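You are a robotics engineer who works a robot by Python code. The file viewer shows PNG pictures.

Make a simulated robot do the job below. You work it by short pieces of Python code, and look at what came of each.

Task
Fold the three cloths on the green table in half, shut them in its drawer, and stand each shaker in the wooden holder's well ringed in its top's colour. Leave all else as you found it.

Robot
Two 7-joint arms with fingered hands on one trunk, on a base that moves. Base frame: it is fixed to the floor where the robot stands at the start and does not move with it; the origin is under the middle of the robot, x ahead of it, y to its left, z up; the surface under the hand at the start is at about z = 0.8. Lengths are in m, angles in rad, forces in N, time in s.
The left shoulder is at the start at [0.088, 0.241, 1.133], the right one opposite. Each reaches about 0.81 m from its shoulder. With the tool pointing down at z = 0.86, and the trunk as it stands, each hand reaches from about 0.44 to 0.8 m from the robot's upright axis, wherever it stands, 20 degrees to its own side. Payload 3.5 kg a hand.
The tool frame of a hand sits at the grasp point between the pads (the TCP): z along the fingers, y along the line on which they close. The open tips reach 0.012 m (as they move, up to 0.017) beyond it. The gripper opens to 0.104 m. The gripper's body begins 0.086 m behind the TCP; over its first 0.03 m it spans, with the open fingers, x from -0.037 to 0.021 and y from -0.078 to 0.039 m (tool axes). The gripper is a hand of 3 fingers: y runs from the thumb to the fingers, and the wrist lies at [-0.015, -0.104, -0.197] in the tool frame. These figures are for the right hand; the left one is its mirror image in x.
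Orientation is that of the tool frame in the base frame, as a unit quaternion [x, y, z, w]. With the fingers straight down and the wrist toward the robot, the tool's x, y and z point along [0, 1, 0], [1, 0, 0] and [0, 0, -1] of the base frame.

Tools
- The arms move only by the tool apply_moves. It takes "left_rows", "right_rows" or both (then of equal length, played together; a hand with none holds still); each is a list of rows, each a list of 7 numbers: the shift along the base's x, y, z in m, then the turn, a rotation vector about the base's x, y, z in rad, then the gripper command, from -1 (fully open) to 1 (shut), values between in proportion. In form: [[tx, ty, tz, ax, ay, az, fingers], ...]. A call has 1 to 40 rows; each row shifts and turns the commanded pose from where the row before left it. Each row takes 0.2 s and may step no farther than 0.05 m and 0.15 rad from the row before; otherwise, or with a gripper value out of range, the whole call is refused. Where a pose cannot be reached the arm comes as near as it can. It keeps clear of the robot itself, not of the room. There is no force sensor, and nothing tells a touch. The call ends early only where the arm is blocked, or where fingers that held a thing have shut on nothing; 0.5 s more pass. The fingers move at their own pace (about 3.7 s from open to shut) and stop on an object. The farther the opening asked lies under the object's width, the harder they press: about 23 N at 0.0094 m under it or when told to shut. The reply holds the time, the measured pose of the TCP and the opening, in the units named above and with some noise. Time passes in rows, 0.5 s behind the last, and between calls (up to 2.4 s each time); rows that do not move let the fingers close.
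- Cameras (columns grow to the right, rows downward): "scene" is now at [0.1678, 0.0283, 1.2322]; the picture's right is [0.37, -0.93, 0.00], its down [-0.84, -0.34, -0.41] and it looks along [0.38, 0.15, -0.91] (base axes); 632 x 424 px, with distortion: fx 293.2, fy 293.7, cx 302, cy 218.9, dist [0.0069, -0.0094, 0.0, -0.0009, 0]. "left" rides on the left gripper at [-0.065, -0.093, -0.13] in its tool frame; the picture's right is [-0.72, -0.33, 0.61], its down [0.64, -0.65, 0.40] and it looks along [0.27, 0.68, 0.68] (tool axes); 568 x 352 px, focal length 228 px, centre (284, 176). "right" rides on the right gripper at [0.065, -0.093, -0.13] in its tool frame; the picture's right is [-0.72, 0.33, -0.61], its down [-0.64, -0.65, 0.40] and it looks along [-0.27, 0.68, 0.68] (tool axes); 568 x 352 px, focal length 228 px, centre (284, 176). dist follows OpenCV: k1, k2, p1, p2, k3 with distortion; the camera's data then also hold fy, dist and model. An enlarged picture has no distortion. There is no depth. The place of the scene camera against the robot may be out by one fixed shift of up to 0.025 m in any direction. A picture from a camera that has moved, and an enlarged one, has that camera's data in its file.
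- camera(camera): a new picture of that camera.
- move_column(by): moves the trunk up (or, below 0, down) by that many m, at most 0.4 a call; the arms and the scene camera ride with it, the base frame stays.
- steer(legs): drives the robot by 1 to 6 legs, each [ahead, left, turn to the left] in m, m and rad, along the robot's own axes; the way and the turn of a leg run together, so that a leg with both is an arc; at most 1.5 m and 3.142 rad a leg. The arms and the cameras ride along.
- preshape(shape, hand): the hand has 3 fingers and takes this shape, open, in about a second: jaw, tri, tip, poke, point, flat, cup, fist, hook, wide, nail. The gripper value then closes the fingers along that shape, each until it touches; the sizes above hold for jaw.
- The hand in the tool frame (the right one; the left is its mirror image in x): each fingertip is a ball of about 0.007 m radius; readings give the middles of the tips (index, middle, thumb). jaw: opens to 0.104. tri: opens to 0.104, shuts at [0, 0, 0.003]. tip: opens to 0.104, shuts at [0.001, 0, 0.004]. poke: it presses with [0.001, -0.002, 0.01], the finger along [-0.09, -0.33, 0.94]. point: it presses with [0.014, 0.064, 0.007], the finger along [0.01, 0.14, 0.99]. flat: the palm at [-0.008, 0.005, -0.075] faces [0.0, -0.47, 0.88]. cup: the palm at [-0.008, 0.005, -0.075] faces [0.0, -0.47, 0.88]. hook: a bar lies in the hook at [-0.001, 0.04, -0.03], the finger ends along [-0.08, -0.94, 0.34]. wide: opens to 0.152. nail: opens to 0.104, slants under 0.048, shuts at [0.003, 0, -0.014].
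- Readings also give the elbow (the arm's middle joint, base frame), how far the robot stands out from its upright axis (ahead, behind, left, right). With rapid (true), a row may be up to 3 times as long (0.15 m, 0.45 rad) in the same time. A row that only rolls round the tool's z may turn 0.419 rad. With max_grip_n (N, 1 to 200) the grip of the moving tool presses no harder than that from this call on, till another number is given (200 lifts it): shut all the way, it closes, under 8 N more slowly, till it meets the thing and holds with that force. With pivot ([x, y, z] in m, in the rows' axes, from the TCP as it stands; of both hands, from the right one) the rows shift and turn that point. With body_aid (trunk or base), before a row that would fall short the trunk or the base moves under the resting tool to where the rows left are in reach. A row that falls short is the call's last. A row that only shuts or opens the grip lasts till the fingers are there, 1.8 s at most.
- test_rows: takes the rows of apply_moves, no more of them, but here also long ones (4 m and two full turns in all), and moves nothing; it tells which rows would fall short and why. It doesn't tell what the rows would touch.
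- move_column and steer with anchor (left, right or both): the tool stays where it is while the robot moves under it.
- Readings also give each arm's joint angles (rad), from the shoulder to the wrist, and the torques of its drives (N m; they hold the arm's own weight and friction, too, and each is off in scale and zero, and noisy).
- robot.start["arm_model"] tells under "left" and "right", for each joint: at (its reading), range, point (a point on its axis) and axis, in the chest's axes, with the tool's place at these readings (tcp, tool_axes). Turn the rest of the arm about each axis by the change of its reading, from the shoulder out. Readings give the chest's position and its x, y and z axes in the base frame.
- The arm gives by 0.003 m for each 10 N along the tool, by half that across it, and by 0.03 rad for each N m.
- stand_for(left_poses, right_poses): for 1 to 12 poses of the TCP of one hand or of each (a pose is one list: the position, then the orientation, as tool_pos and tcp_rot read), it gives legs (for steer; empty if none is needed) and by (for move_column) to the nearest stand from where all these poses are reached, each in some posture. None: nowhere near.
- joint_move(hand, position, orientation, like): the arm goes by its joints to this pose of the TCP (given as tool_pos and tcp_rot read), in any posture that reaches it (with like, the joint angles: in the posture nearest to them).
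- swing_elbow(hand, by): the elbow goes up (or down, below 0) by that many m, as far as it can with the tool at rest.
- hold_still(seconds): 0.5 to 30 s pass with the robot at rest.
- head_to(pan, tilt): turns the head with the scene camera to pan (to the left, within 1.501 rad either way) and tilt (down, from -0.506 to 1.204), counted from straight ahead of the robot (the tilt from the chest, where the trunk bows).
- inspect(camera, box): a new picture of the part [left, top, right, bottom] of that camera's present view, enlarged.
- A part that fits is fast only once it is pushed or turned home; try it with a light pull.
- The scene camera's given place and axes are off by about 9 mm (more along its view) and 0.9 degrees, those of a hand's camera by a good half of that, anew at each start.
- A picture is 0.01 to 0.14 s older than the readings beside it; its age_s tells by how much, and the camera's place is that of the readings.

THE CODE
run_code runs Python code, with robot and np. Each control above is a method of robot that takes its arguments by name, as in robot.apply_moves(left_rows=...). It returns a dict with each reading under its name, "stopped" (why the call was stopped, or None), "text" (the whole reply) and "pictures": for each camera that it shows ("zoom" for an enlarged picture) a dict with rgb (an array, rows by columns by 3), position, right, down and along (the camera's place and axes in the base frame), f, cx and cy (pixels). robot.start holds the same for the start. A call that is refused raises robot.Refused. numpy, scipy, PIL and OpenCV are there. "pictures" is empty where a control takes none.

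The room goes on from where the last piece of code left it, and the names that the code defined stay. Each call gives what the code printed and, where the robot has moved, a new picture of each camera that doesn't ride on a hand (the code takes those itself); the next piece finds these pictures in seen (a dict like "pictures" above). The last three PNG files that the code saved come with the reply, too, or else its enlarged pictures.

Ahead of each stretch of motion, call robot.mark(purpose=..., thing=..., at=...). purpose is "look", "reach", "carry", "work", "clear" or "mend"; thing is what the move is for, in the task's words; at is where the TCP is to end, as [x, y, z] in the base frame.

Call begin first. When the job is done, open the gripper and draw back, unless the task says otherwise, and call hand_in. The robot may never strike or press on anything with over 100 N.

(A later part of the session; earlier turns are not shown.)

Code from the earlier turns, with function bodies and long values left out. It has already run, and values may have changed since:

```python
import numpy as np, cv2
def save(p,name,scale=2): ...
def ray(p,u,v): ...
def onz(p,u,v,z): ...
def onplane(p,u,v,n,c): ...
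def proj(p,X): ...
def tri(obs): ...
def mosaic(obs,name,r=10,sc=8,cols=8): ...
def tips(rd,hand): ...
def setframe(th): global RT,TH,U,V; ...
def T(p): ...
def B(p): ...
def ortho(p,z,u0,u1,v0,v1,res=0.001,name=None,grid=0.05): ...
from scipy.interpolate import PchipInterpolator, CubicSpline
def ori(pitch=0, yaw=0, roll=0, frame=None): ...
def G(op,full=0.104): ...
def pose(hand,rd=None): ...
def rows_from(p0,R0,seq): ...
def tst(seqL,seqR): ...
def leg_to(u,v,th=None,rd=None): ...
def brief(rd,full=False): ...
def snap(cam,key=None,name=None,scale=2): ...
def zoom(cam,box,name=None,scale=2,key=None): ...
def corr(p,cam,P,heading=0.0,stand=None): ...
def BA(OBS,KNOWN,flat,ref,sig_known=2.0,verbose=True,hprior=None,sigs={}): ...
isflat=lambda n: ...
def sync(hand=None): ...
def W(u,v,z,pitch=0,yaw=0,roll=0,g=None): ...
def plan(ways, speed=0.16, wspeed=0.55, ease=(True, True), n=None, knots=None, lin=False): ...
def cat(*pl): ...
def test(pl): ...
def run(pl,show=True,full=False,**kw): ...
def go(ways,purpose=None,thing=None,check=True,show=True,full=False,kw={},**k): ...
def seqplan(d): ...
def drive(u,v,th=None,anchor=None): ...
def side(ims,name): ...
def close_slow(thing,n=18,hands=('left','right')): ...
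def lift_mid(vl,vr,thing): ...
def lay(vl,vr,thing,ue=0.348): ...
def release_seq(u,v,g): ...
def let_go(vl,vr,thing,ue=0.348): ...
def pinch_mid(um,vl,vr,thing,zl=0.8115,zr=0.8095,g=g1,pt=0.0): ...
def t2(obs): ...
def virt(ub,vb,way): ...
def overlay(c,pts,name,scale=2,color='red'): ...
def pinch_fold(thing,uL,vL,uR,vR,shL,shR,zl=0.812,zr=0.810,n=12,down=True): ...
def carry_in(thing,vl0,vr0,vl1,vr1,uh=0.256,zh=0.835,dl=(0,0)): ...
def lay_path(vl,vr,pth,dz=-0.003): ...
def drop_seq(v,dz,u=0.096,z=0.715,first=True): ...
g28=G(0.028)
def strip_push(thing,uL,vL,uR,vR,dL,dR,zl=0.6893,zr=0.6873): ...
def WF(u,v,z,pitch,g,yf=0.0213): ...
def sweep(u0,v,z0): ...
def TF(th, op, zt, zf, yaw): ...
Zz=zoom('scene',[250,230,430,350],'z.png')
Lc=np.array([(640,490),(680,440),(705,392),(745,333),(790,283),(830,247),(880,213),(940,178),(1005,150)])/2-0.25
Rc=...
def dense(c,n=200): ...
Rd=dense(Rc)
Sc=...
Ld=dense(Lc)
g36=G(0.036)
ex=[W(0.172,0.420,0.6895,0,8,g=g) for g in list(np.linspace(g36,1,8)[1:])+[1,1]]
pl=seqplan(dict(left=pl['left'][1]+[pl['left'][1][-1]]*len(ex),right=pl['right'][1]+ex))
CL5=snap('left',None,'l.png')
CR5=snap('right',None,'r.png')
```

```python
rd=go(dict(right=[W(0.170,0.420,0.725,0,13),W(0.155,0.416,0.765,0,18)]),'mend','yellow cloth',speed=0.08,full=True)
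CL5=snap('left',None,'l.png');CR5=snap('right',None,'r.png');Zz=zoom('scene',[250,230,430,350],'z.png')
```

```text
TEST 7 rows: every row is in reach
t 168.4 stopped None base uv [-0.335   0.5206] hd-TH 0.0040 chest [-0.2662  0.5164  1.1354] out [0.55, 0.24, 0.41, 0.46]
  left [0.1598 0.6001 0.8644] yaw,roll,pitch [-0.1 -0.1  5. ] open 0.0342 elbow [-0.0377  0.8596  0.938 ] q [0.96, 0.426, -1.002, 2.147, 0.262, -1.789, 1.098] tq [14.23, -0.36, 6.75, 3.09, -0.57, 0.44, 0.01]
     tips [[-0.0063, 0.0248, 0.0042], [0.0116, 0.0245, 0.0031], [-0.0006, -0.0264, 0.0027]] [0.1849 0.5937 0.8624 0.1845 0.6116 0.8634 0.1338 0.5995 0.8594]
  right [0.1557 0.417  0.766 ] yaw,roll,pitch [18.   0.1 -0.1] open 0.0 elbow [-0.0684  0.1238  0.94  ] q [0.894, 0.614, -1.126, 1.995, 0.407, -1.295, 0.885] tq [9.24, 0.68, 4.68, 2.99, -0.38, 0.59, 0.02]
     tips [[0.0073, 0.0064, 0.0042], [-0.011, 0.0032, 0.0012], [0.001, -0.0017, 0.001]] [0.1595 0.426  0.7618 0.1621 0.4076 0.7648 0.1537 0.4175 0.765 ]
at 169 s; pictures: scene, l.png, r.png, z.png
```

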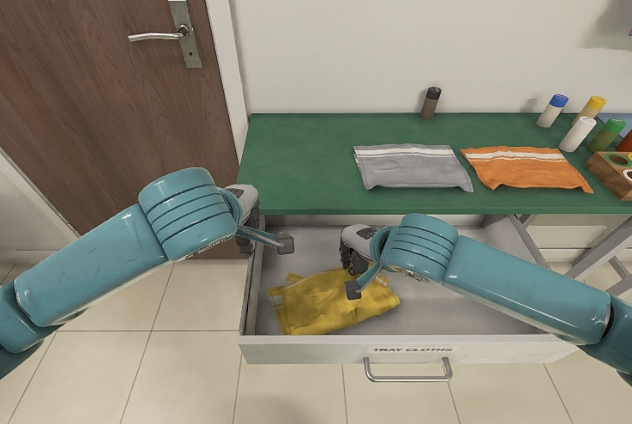

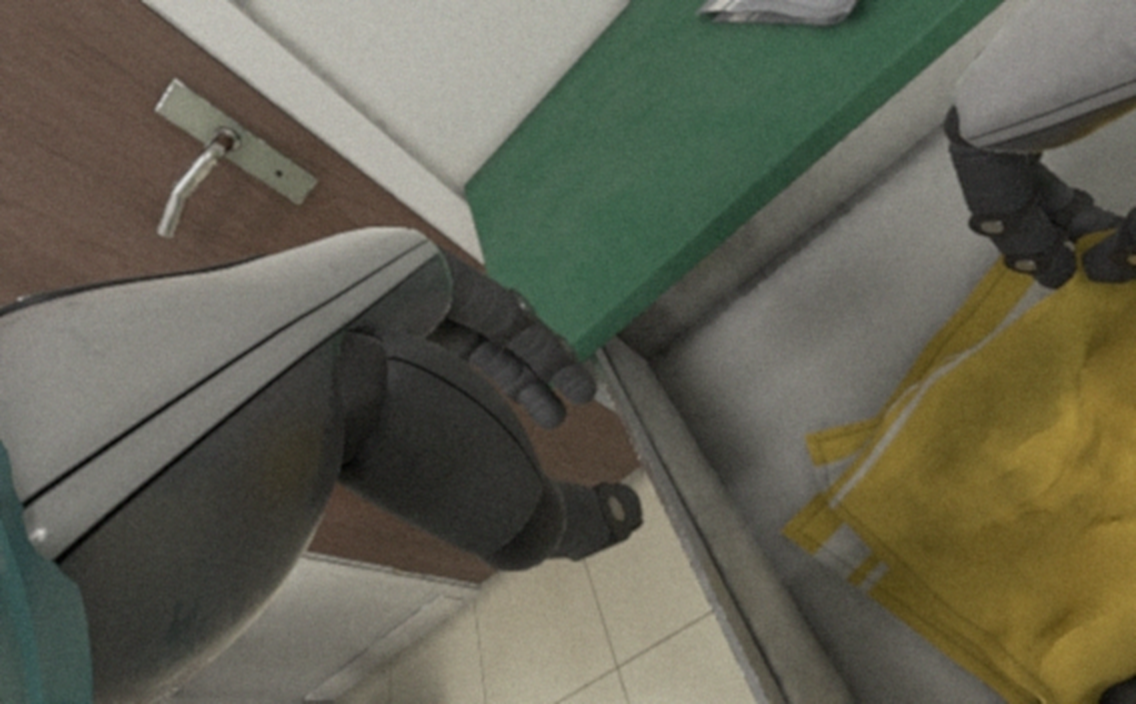

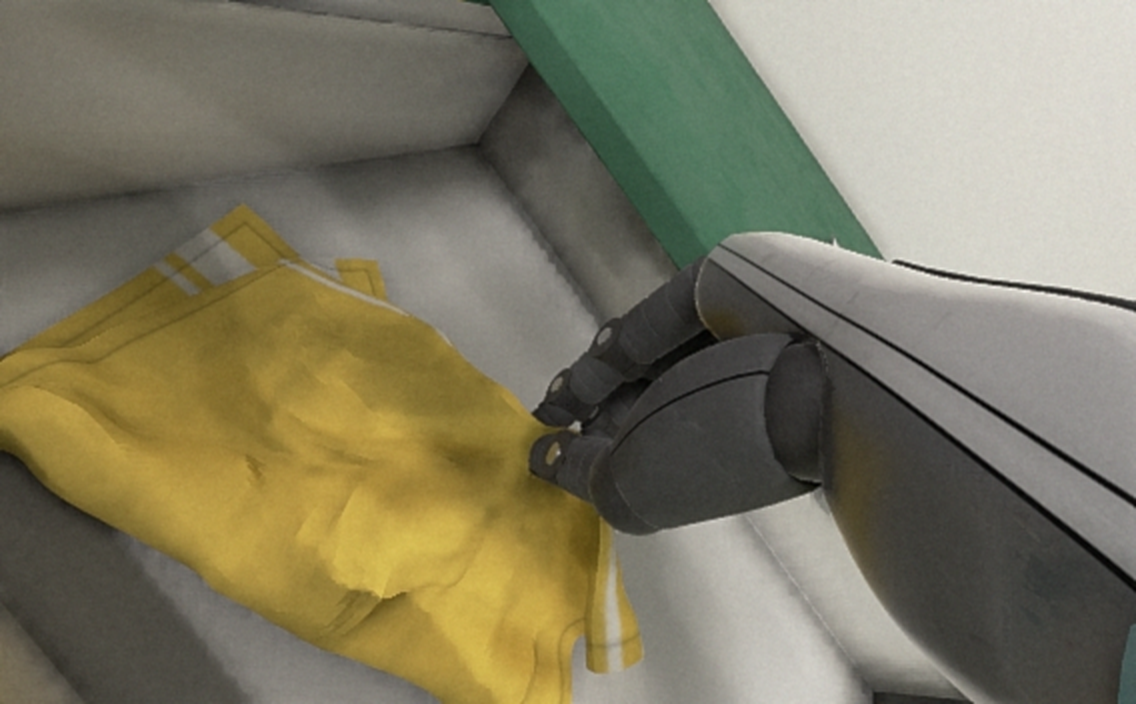

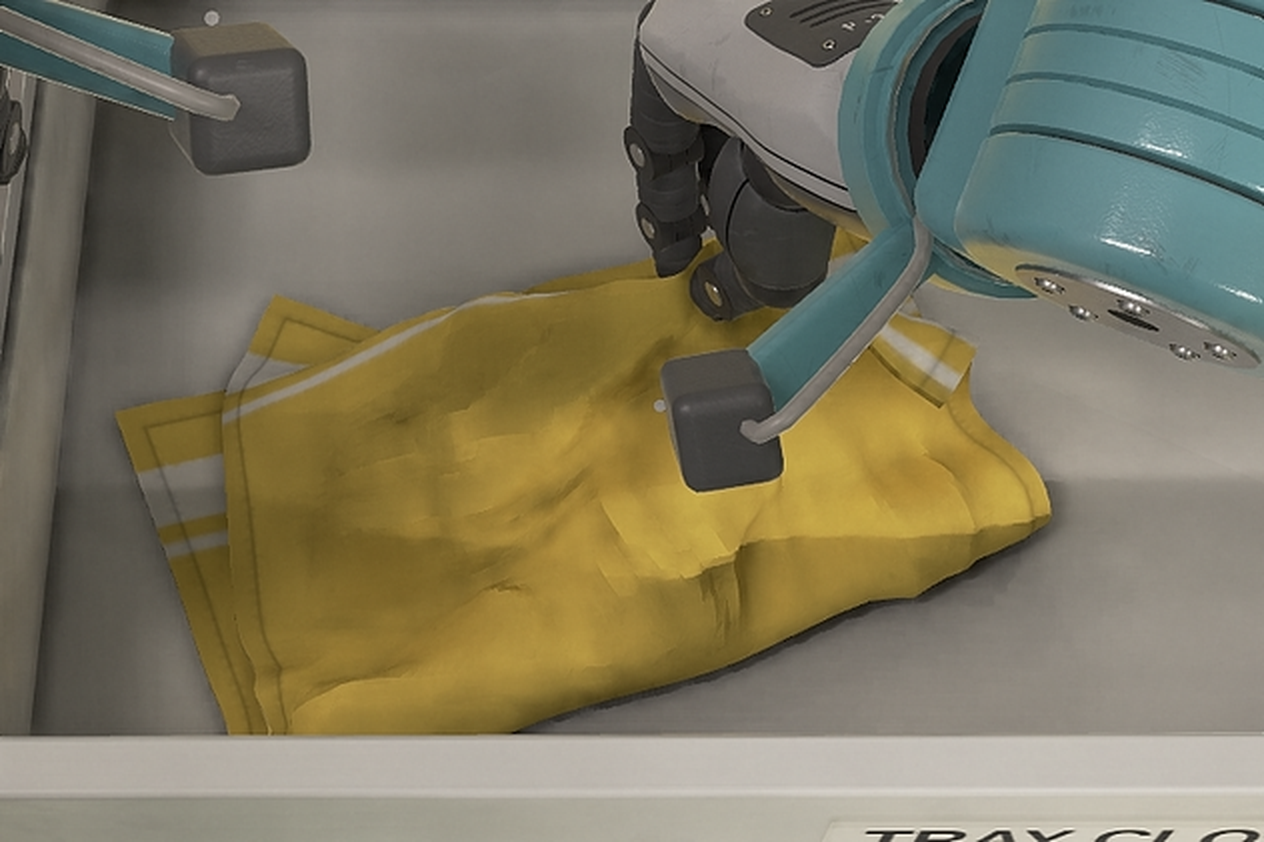

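```python
rd=go(dict(right=[W(0.185,0.426,0.742,-3,21),W(0.203,0.434,0.708,-5,23),W(0.204,0.434,0.695,-5,23)]),'mend','yellow cloth',speed=0.08,full=True)
CL5=snap('left',None,'l.png');CR5=snap('right',None,'r.png');Zz=zoom('scene',[250,230,430,350],'z.png')
```

```text
TEST 8 rows: every row is in reach
t 170.8 stopped None base uv [-0.335   0.5206] hd-TH 0.0040 chest [-0.2662  0.5164  1.1354] out [0.59, 0.24, 0.41, 0.42]
  left [0.1598 0.6001 0.8644] yaw,roll,pitch [-0.1 -0.1  5. ] open 0.0342 elbow [-0.0377  0.8596  0.938 ] q [0.96, 0.426, -1.002, 2.147, 0.262, -1.789, 1.098] tq [13.86, 0.5, 6.92, 3.44, -0.55, 0.44, 0.03]
     tips [[-0.0063, 0.0248, 0.0042], [0.0116, 0.0245, 0.0031], [-0.0006, -0.0264, 0.0027]] [0.1849 0.5937 0.8624 0.1845 0.6116 0.8634 0.1338 0.5995 0.8594]
  right [0.2048 0.4349 0.6955] yaw,roll,pitch [23.   0.  -4.9] open 0.0 elbow [-0.0457  0.1709  0.931 ] q [0.939, 0.44, -1.166, 1.545, 0.517, -1.068, 0.651] tq [10.05, 0.02, 4.71, 3.13, -0.4, 0.64, 0.02]
     tips [[0.0073, 0.0064, 0.0042], [-0.011, 0.0032, 0.0012], [0.001, -0.0017, 0.001]] [0.2075 0.4439 0.6908 0.212  0.4259 0.694  0.2028 0.4351 0.6947]
at 171 s; pictures: scene, l.png, r.png, z.png
```

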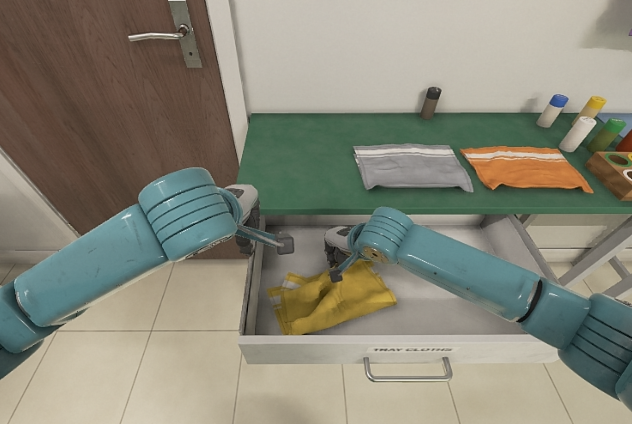

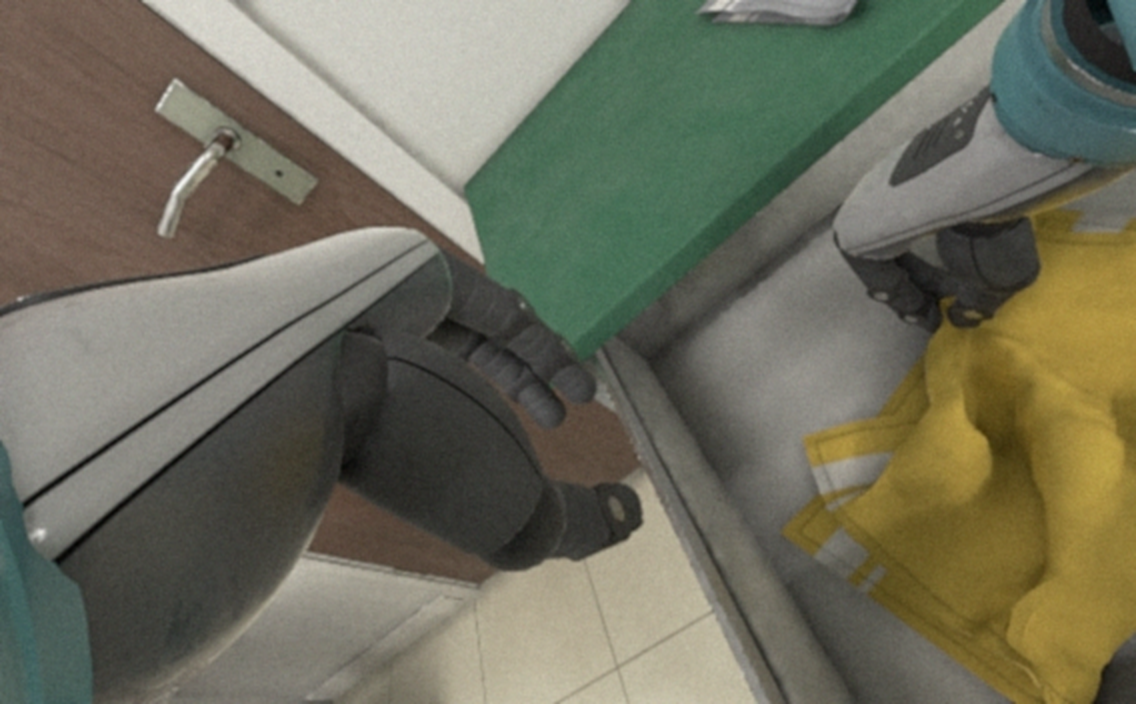

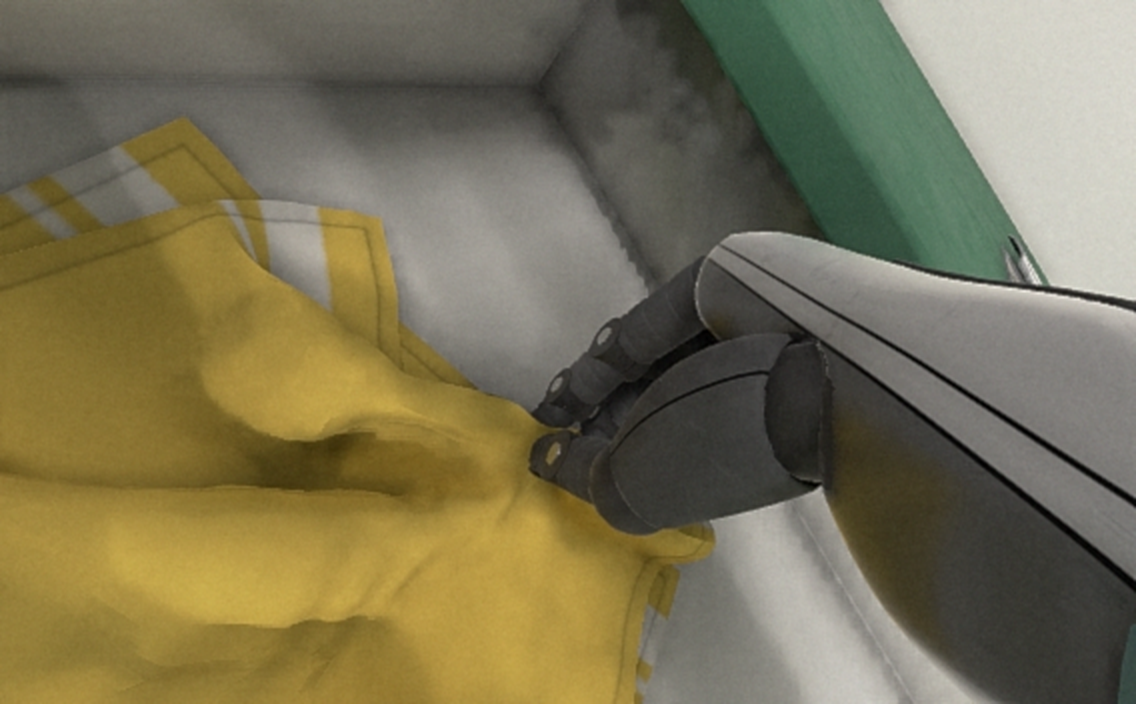

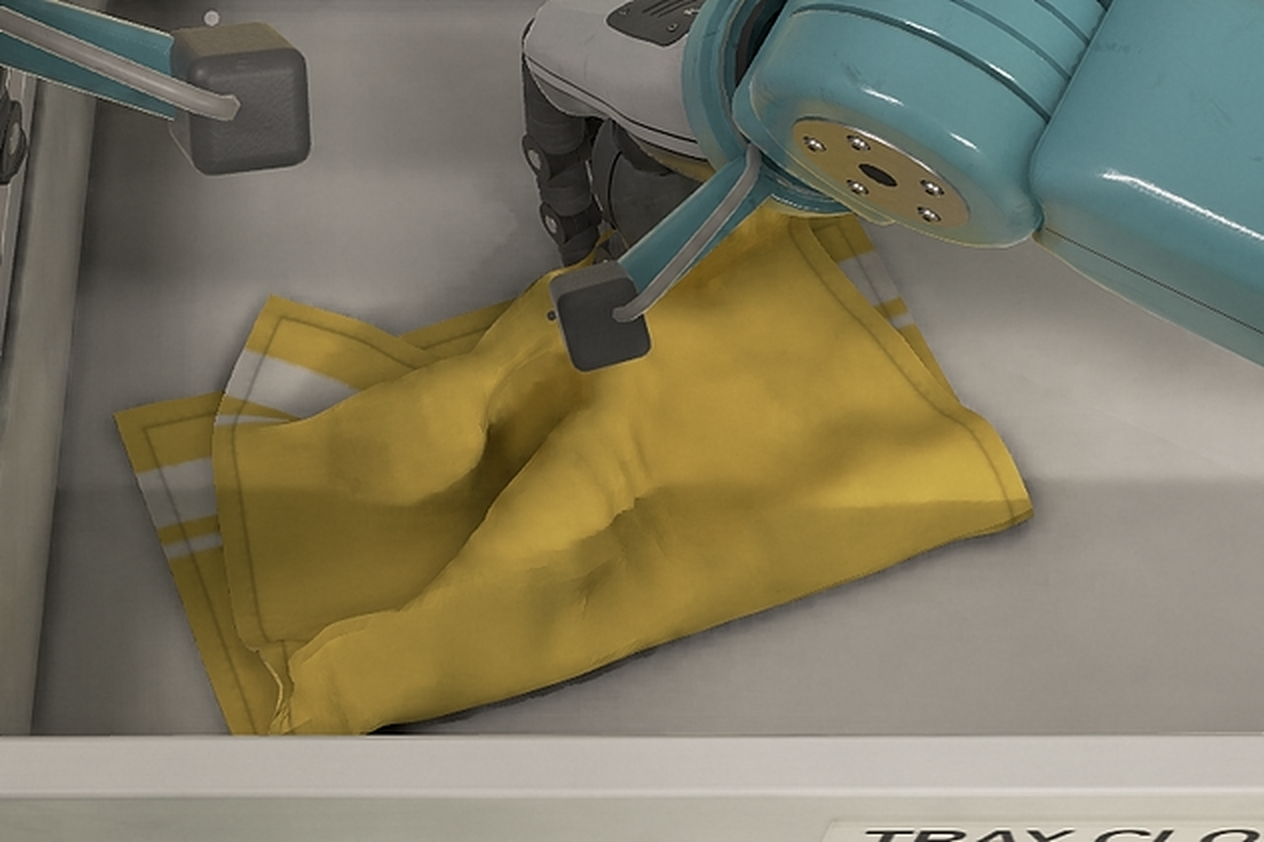

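```python
g42=G(0.042)
pl=plan(dict(right=[W(0.175,0.425,0.745,-3,20),W(0.122,0.408,0.745,-6,16),W(0.108,0.403,0.728,-8,15)]),speed=0.10)
seq=pl['right'][1]+[W(0.108,0.403,0.728,-8,15,g=g28)]*3+[W(0.108,0.403,0.734,-8,15,g=g28),W(0.109,0.402,0.75,-7,15,g=g28),W(0.116,0.399,0.775,-4,15,g=g28),W(0.135,0.393,0.795,0,16,g=G(0.035)),W(0.16,0.387,0.805,2,17,g=g42),W(0.18,0.383,0.806,3,18,g=g42),W(0.186,0.382,0.806,3,18,g=g42)]
pl=seqplan(dict(right=seq))
robot.mark(purpose='mend',thing='yellow cloth',at=[float(x) for x in seq[-1][0]])
if test(pl): rd=run(pl,full=True)
CL5=snap('left',None,'l.png');CR5=snap('right',None,'r.png');Zz=zoom('scene',[250,230,430,350],'z.png')
```

```text
TEST 19 rows: every row is in reach
t 175.8 stopped None base uv [-0.335   0.5206] hd-TH 0.0040 chest [-0.2666  0.5164  1.1365] out [0.59, 0.24, 0.41, 0.49]
  left [0.16   0.6001 0.8642] yaw,roll,pitch [-0.1 -0.1  5. ] open 0.0342 elbow [-0.0386  0.8593  0.938 ] q [0.956, 0.428, -1.004, 2.143, 0.26, -1.784, 1.098] tq [14.32, -0.16, 6.96, 3.46, -0.54, 0.43, 0.04]
     tips [[-0.0063, 0.0248, 0.0042], [0.0116, 0.0245, 0.0031], [-0.0006, -0.0264, 0.0027]] [0.1851 0.5938 0.8622 0.1847 0.6117 0.8632 0.134  0.5996 0.8592]
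  right [0.187  0.3831 0.8071] yaw,roll,pitch [17.8  0.2  3. ] open 0.0412 elbow [-0.0681  0.1004  0.963 ] q [0.942, 0.702, -1.037, 2.007, 0.51, -1.253, 0.808] tq [9.68, 1.34, 5.36, 2.62, -0.47, 0.52, 0.06]
     tips [[0.0054, 0.0284, 0.0044], [-0.0111, 0.0266, 0.0045], [-0.0007, -0.0288, 0.0031]] [0.2125 0.3969 0.8042 0.2159 0.3807 0.804  0.16   0.3737 0.8025]
at 176 s; pictures: scene, l.png, r.png, z.png
```

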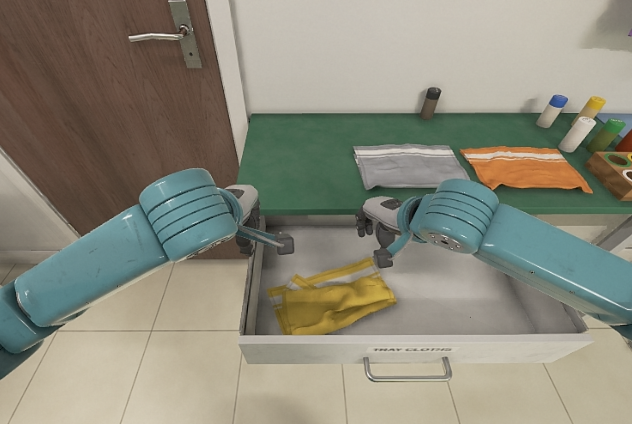

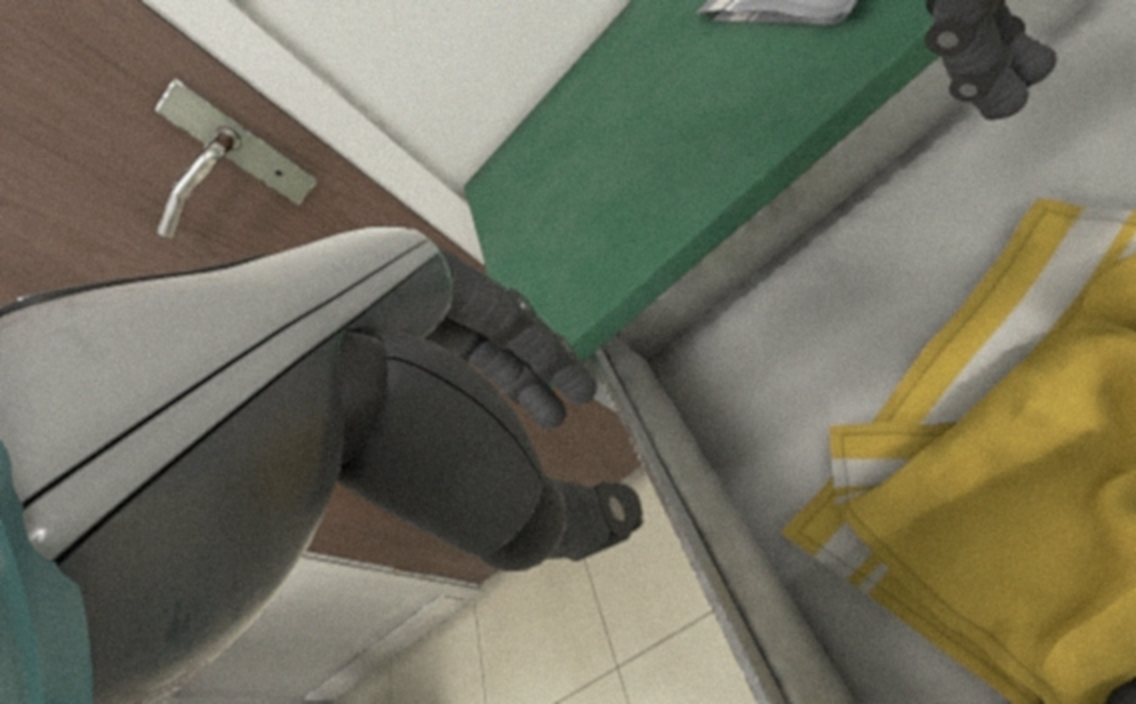

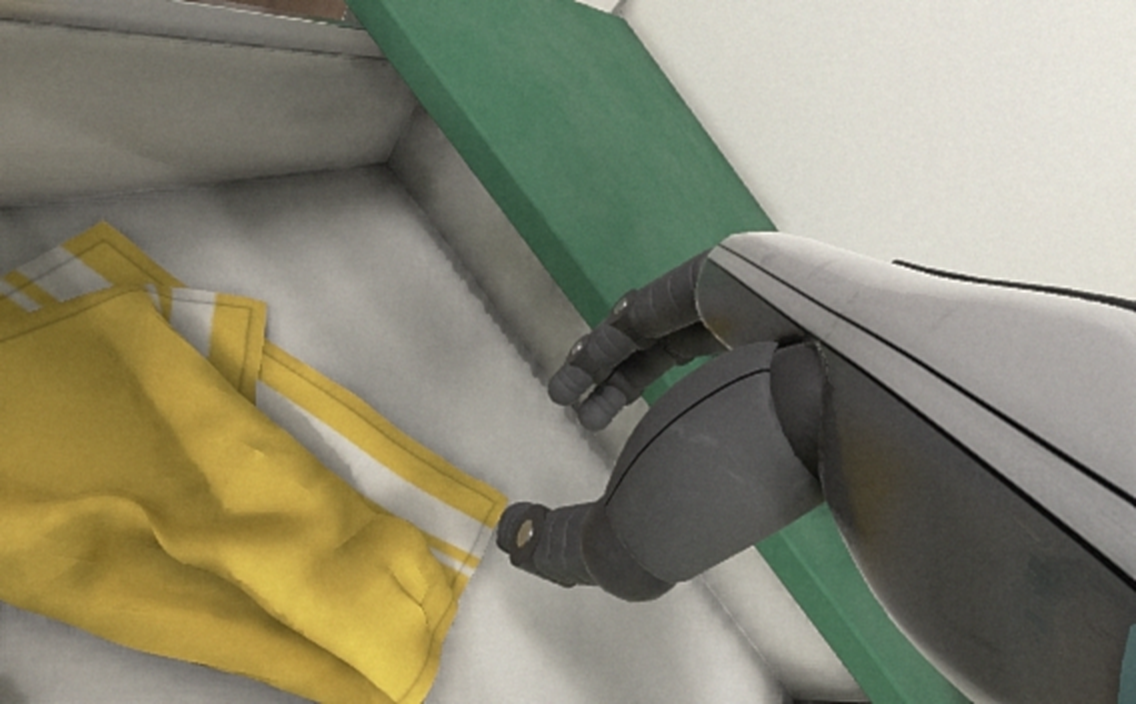

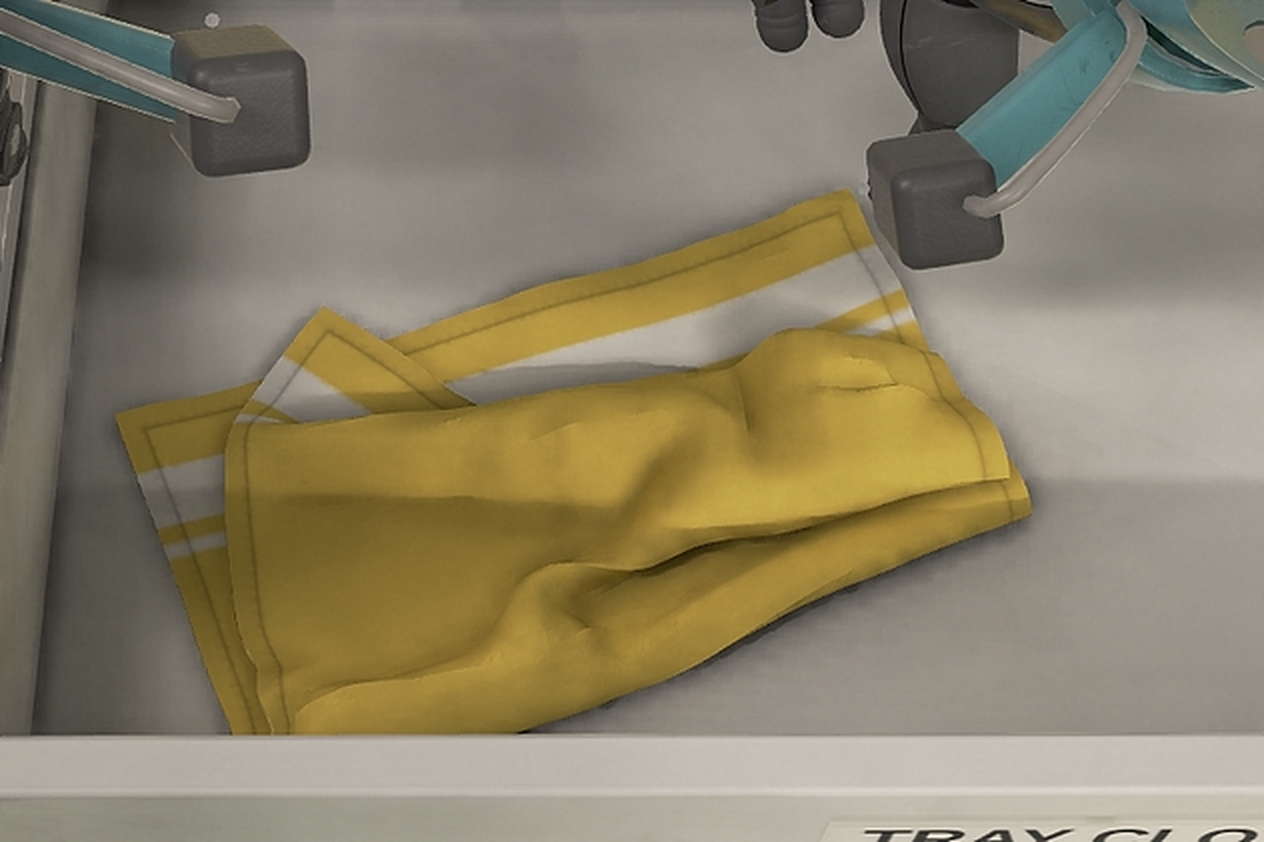

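```python
cL=T(onz(Zz,115/2,412/2,0.677));cR=T(onz(Zz,848/2,189/2,0.677));print(cL,cR,np.linalg.norm(cL-cR))
print(T(onz(CL5,781/2,530/2,0.677)),T(onz(CL5,1037/2,198/2,0.677)),T(onz(CR5,104/2,221/2,0.677)),T(onz(CR5,508/2,500/2,0.677)))
print('top cover',[T(onz(Zz,u/2,v/2,0.682))[:2] for u,v in((262,378),(232,425),(228,520),(790,328),(880,340))])
e=(cL-cR)[:2];e/=np.linalg.norm(e);nb=np.array([e[1],-e[0]]);yw=np.degrees(np.arctan2(nb[1],nb[0]));print(e,nb,yw)
ortho(Zz,0.677,0.04,0.27,0.30,0.63,res=0.0004,grid=0.01,name='o.png')
```

```text
[0.1638 0.593  0.677 ] [0.246  0.3547 0.677 ] 0.2520931780137137
[0.163  0.5892 0.677 ] [0.2453 0.3494 0.677 ] [0.1616 0.5911 0.677 ] [0.2434 0.3516 0.677 ]
top cover [array([0.1727, 0.5479]), array([0.1567, 0.5565]), array([0.126 , 0.5563]), array([0.1902, 0.3825]), array([0.1859, 0.355 ])]
[-0.3264  0.9452] [0.9452 0.3264] 19.049508740622848
at 176 s; pictures: o.png
```

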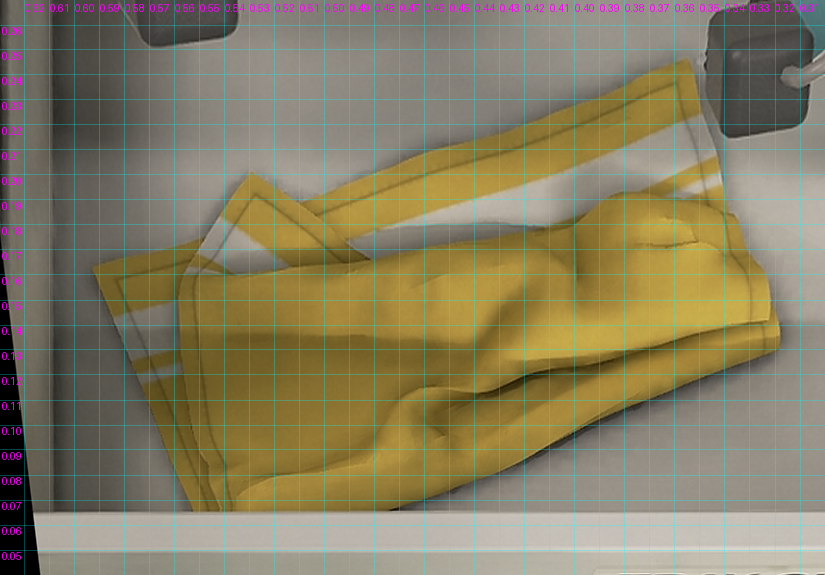

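```python
cR=np.array([0.245,0.3525]);g34=G(0.034)
pR=cR+0.024*e-0.020*nb;print(pR)
pl=plan(dict(right=[W(pR[0]-0.008,pR[1]-0.002,0.75,3,19,g=g34),W(pR[0],pR[1],0.697,0.5,19,g=g34)]),speed=0.12)
seq=pl['right'][1]+[W(pR[0],pR[1],z,0.3,19,g=g34) for z in(0.689,0.684,0.6815)]+[W(pR[0],pR[1],0.6815,0.3,19,g=g) for g in list(np.linspace(g34,1,9)[1:])+[1,1]]
pl=seqplan(dict(right=seq))
robot.mark(purpose='mend',thing='yellow cloth',at=[float(x) for x in seq[-1][0]])
if test(pl): rd=run(pl,full=True)
CL5=snap('left',None,'l.png');CR5=snap('right',None,'r.png');ZR=zoom('right',[200,150,360,290],'z2.png',1.5)
```

```text
[0.2183 0.3687]
TEST 20 rows: every row is in reach
t 180.9 stopped None base uv [-0.335   0.5206] hd-TH 0.0040 chest [-0.2669  0.5166  1.1365] out [0.61, 0.24, 0.41, 0.46]
  left [0.1598 0.6002 0.8644] yaw,roll,pitch [-0.1 -0.1  5.1] open 0.0342 elbow [-0.0386  0.8593  0.938 ] q [0.956, 0.428, -1.004, 2.143, 0.26, -1.784, 1.098] tq [14.18, -0.13, 6.78, 3.48, -0.62, 0.43, 0.01]
     tips [[-0.0063, 0.0248, 0.0042], [0.0116, 0.0245, 0.0031], [-0.0006, -0.0264, 0.0027]] [0.1848 0.5939 0.8624 0.1845 0.6118 0.8634 0.1337 0.5997 0.8594]
  right [0.219  0.3701 0.6847] yaw,roll,pitch [19.3  0.1  0.2] open 0.0042 elbow [-0.0724  0.1287  0.934 ] q [0.866, 0.593, -1.122, 1.571, 0.471, -0.901, 0.674] tq [7.95, 1.89, 3.92, 1.9, -0.31, -0.11, -0.03]
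     tips [[0.0034, 0.0085, 0.003], [-0.0105, 0.0069, 0.0029], [-0.0014, -0.0037, 0.0009]] [0.2259 0.3761 0.6817 0.229  0.3625 0.6818 0.2159 0.3675 0.6838]
at 181 s; pictures: scene, l.png, r.png, z2.png
```

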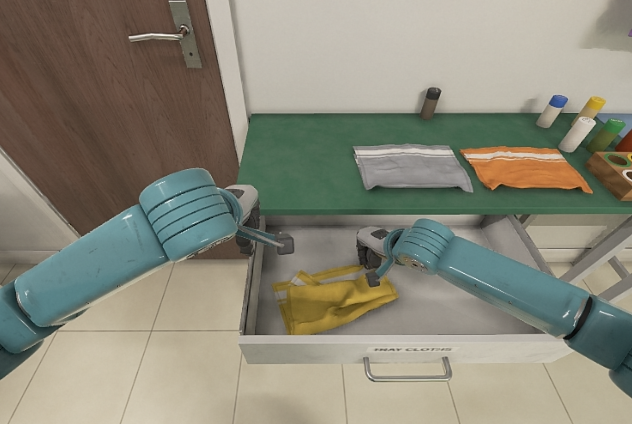

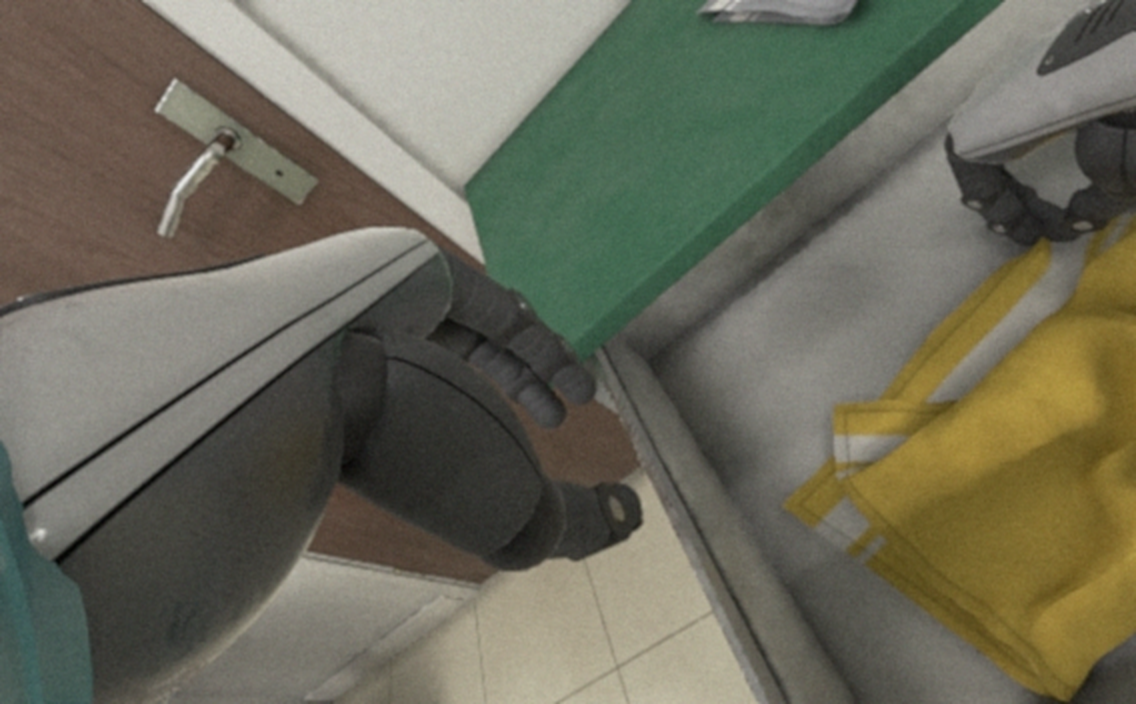

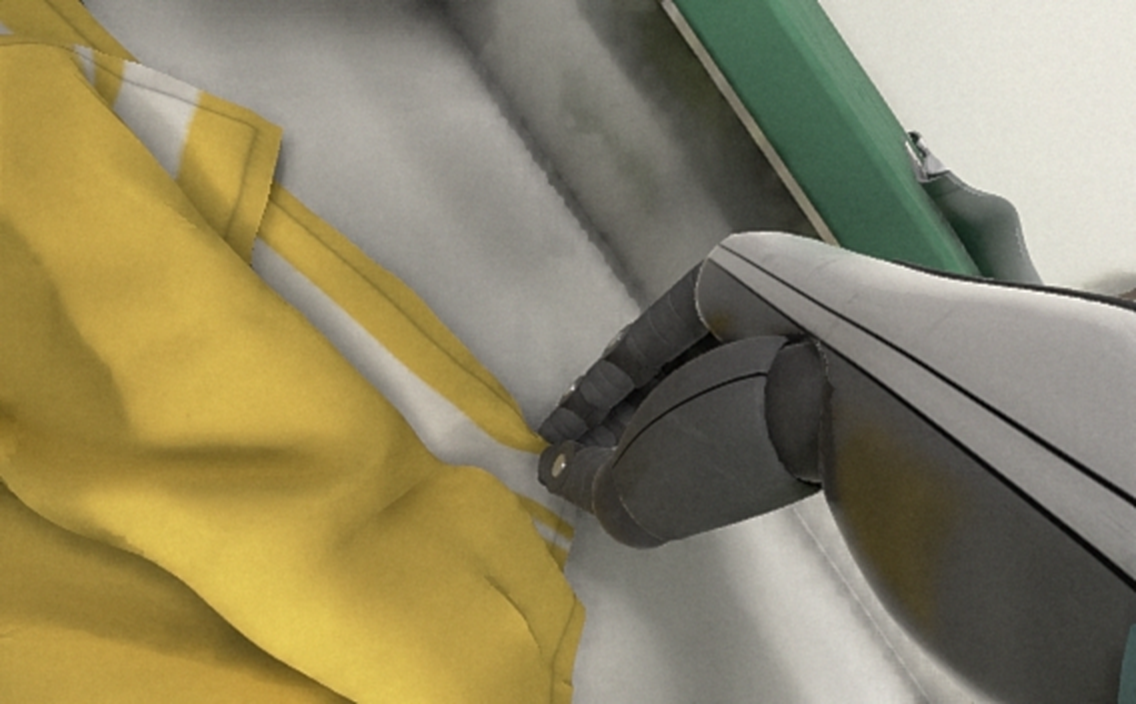

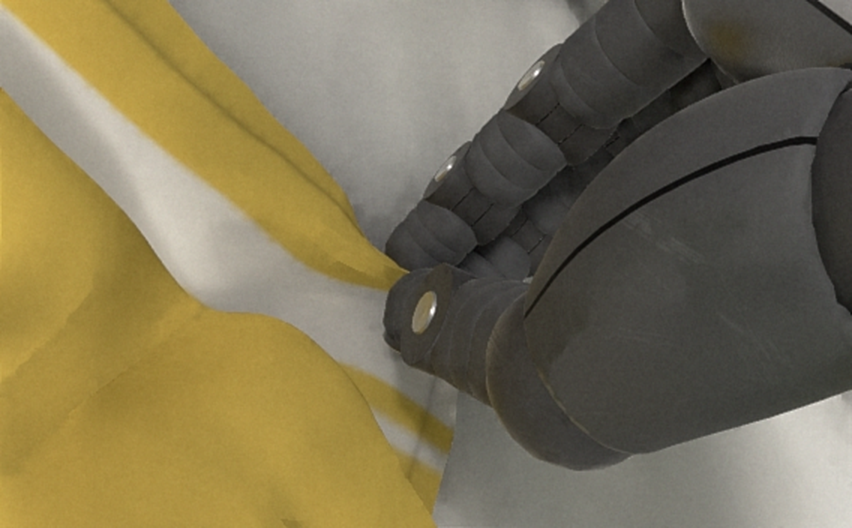

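```python
rd=go(dict(left=[W(0.16,0.57,0.80,3,8,g=g34),W(0.152,0.545,0.745,1,14,g=g34)],right=[W(0.218,0.358,0.690,0,18),W(0.218,0.335,0.691,0,16)]),'mend','yellow cloth',speed=0.10,full=True)
CL5=snap('left',None,'l.png');CR5=snap('right',None,'r.png');Zz=zoom('scene',[250,230,430,350],'z.png')
```

```text
TEST 9 rows: every row is in reach
t 183.4 stopped None base uv [-0.335   0.5206] hd-TH 0.0040 chest [-0.2663  0.5164  1.1358] out [0.6, 0.24, 0.33, 0.48]
  left [0.1524 0.5453 0.7453] yaw,roll,pitch [13.7  0.2  1.3] open 0.033 elbow [-0.061   0.7887  0.894 ] q [0.815, 0.194, -1.159, 1.765, -0.01, -1.714, 1.349] tq [13.29, -2.29, 5.96, 4.99, -0.6, 0.26, 0.01]
     tips [[-0.0056, 0.0242, 0.0045], [0.0109, 0.0237, 0.0042], [0.0, -0.0247, 0.0033]] [0.1773 0.5457 0.7413 0.1729 0.5616 0.7417 0.1285 0.5395 0.7414]
  right [0.2186 0.3361 0.692 ] yaw,roll,pitch [16.3  0.1  0.2] open 0.0014 elbow [-0.0826  0.1077  0.941 ] q [0.848, 0.672, -1.086, 1.62, 0.49, -0.908, 0.689] tq [9.34, 1.92, 4.94, 3.11, -0.34, 0.52, 0.07]
     tips [[0.0047, 0.0052, 0.003], [-0.0111, 0.0065, 0.0022], [-0.0023, -0.0029, 0.0017]] [0.2223 0.3421 0.689  0.228  0.3273 0.6898 0.2165 0.3331 0.6903]
at 183 s; pictures: scene, l.png, r.png, z.png
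```

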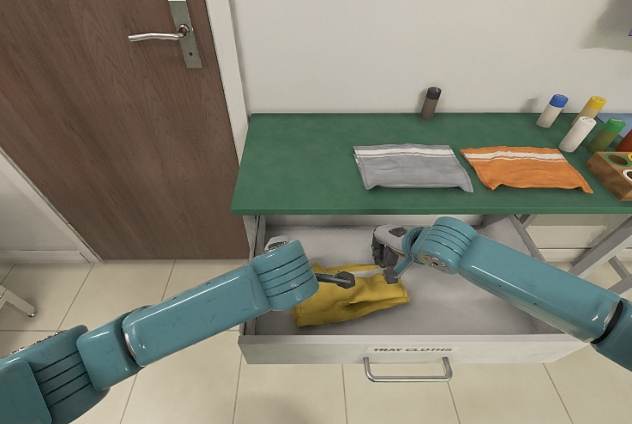

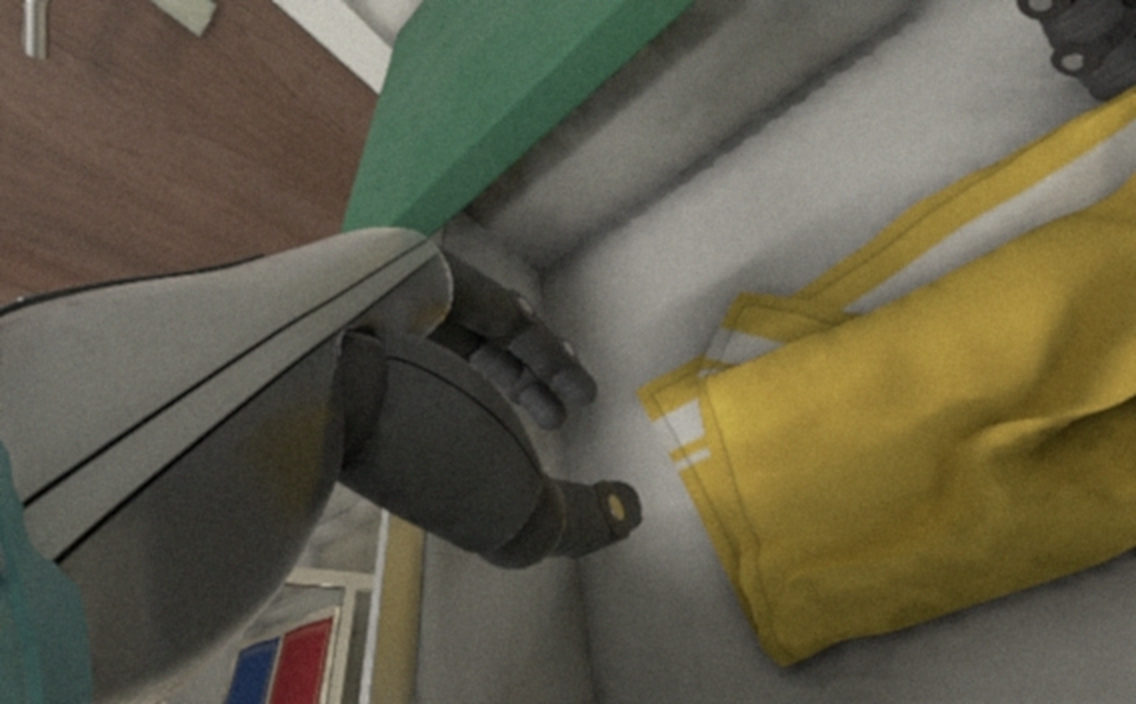

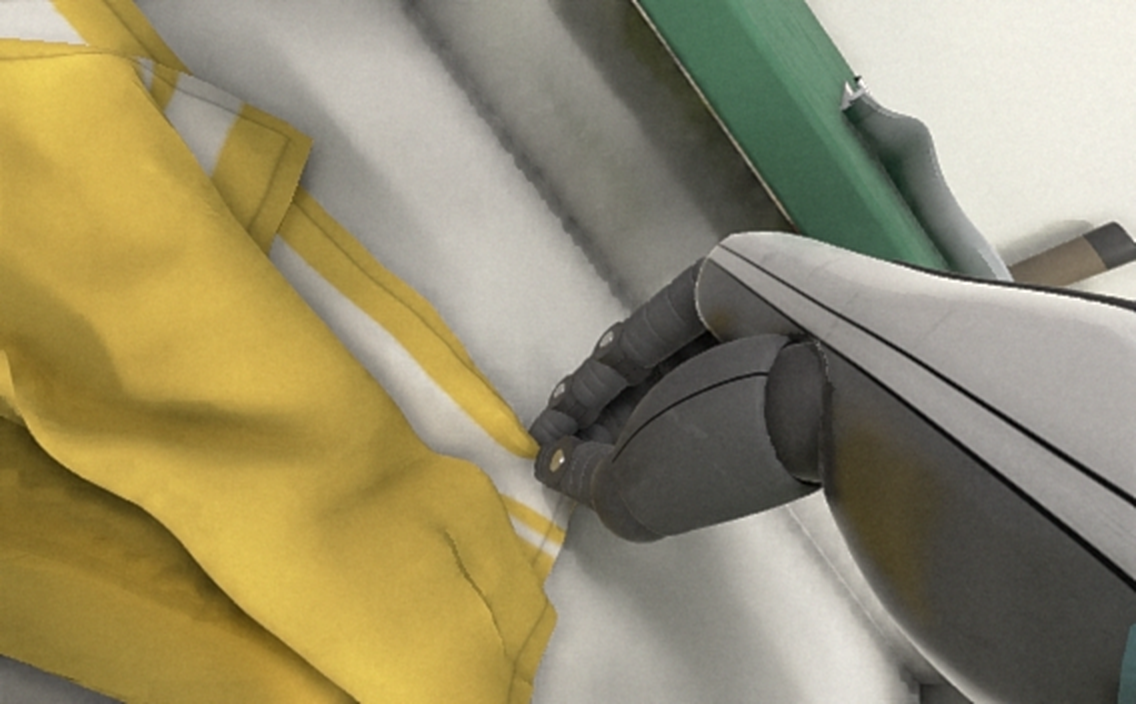

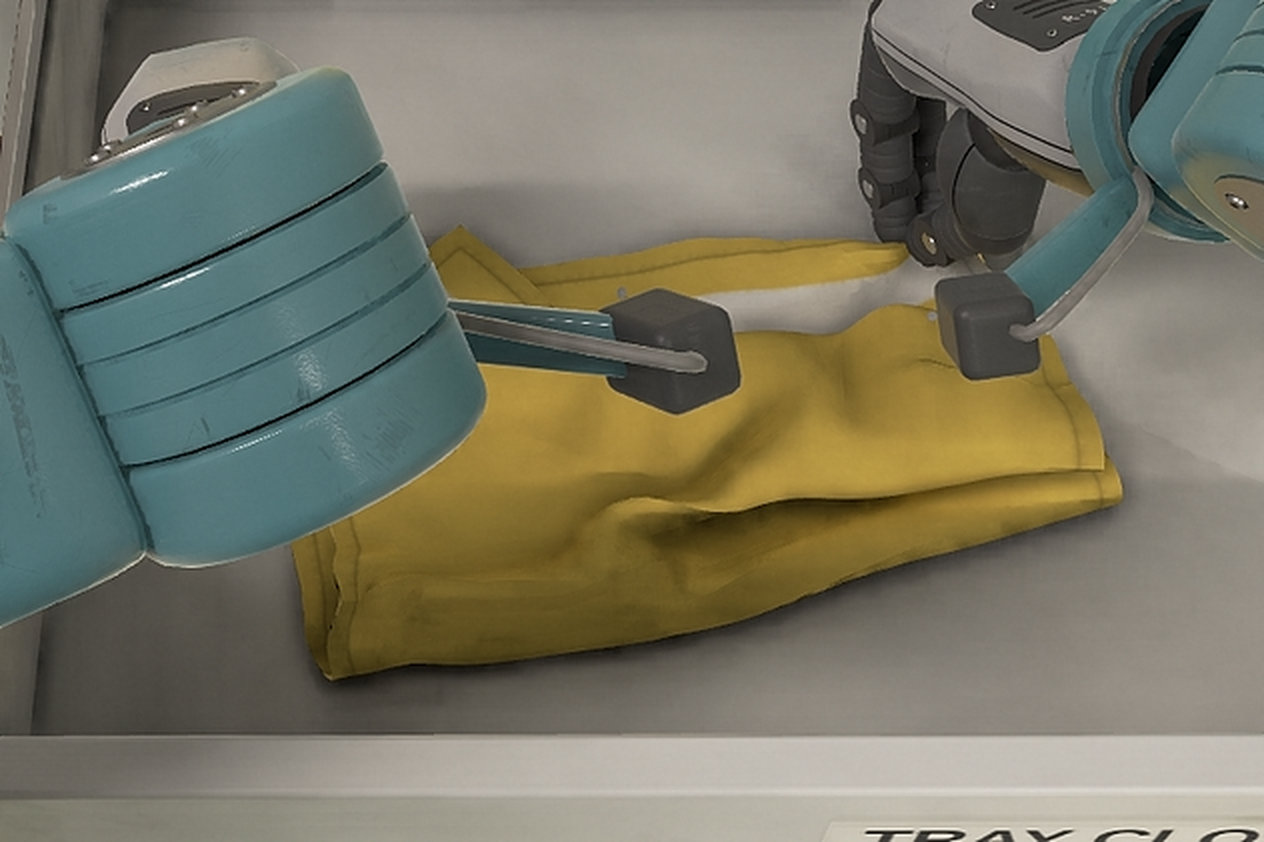

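```python
ZL=zoom('left',[290,140,410,270],'z1.png',1.5)
ortho(ZL,0.677,0.11,0.23,0.47,0.59,res=0.0002,grid=0.01,name='o.png')
print([T(onz(CL5,u/2,v/2,0.677))[:2] for u,v in((637,389),(700,357),(679,472),(702,385),(712,465))])
```

```text
[array([0.2066, 0.5494]), array([0.2067, 0.5115]), array([0.1554, 0.5393]), array([0.1917, 0.5154]), array([0.1529, 0.5234])]
at 183 s; pictures: z1.png, o.png
```

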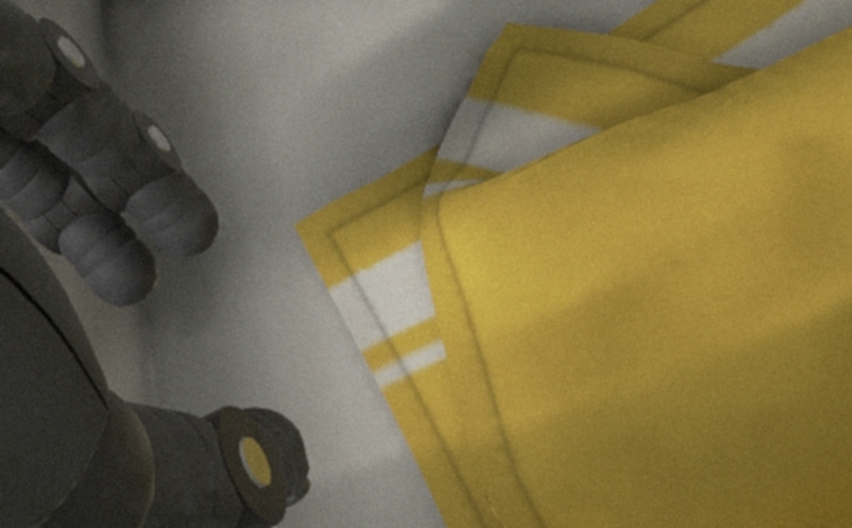

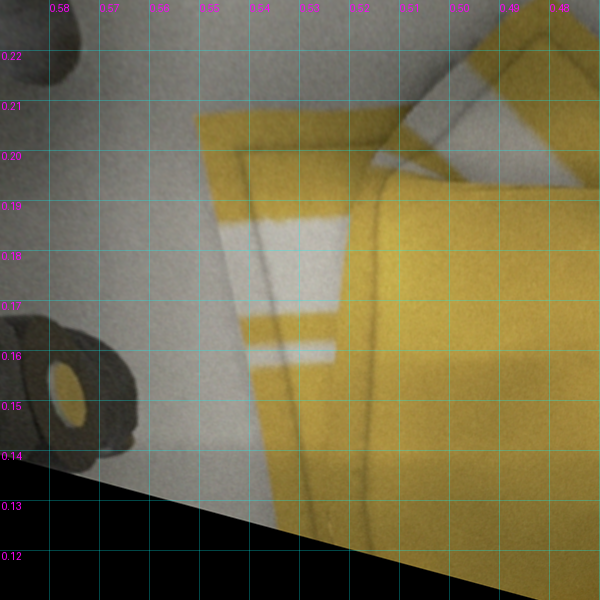

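```python
pL=(0.187,0.536)
pl=plan(dict(left=[W(pL[0],pL[1],0.700,1.0,4,g=g34)]),speed=0.10)
seq=pl['left'][1]+[W(*pL,z,1.0,4,g=g34) for z in(0.692,0.687,0.6838)]+[W(*pL,0.6838,1.0,4,g=g) for g in list(np.linspace(g34,1,9)[1:])+[1,1]]
pl=seqplan(dict(left=seq))
robot.mark(purpose='mend',thing='yellow cloth',at=[float(x) for x in seq[-1][0]])
if test(pl): rd=run(pl,full=True)
CL5=snap('left',None,'l.png');ZL=zoom('left',[230,160,380,280],'z1.png',1.5);Zz=zoom('scene',[250,230,430,350],'z.png')
```

```text
TEST 18 rows: every row is in reach
t 188.1 stopped None base uv [-0.335   0.5206] hd-TH 0.0040 chest [-0.2669  0.5165  1.1364] out [0.6, 0.24, 0.34, 0.48]
  left [0.1879 0.5358 0.6857] yaw,roll,pitch [4.  0.  1.3] open 0.0056 elbow [-0.0581  0.7866  0.897 ] q [0.833, 0.187, -1.203, 1.499, 0.03, -1.358, 1.255] tq [11.26, -1.75, 4.24, 3.48, -0.09, 0.18, -0.01]
     tips [[-0.0092, 0.0075, 0.0034], [0.0109, 0.0067, 0.0024], [-0.0012, -0.0036, 0.0006]] [0.1961 0.5272 0.6825 0.1939 0.5472 0.6835 0.1844 0.5344 0.685 ]
  right [0.2184 0.3361 0.692 ] yaw,roll,pitch [16.3  0.   0.2] open 0.0014 elbow [-0.0826  0.1077  0.941 ] q [0.848, 0.672, -1.087, 1.616, 0.49, -0.906, 0.689] tq [9.69, 1.93, 5.1, 3.03, -0.27, 0.57, 0.06]
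     tips [[0.0047, 0.0052, 0.003], [-0.0111, 0.0065, 0.0022], [-0.0023, -0.0029, 0.0017]] [0.2221 0.342  0.689  0.2278 0.3272 0.6898 0.2163 0.333  0.6903]
at 188 s; pictures: scene, l.png, z1.png, z.png
```

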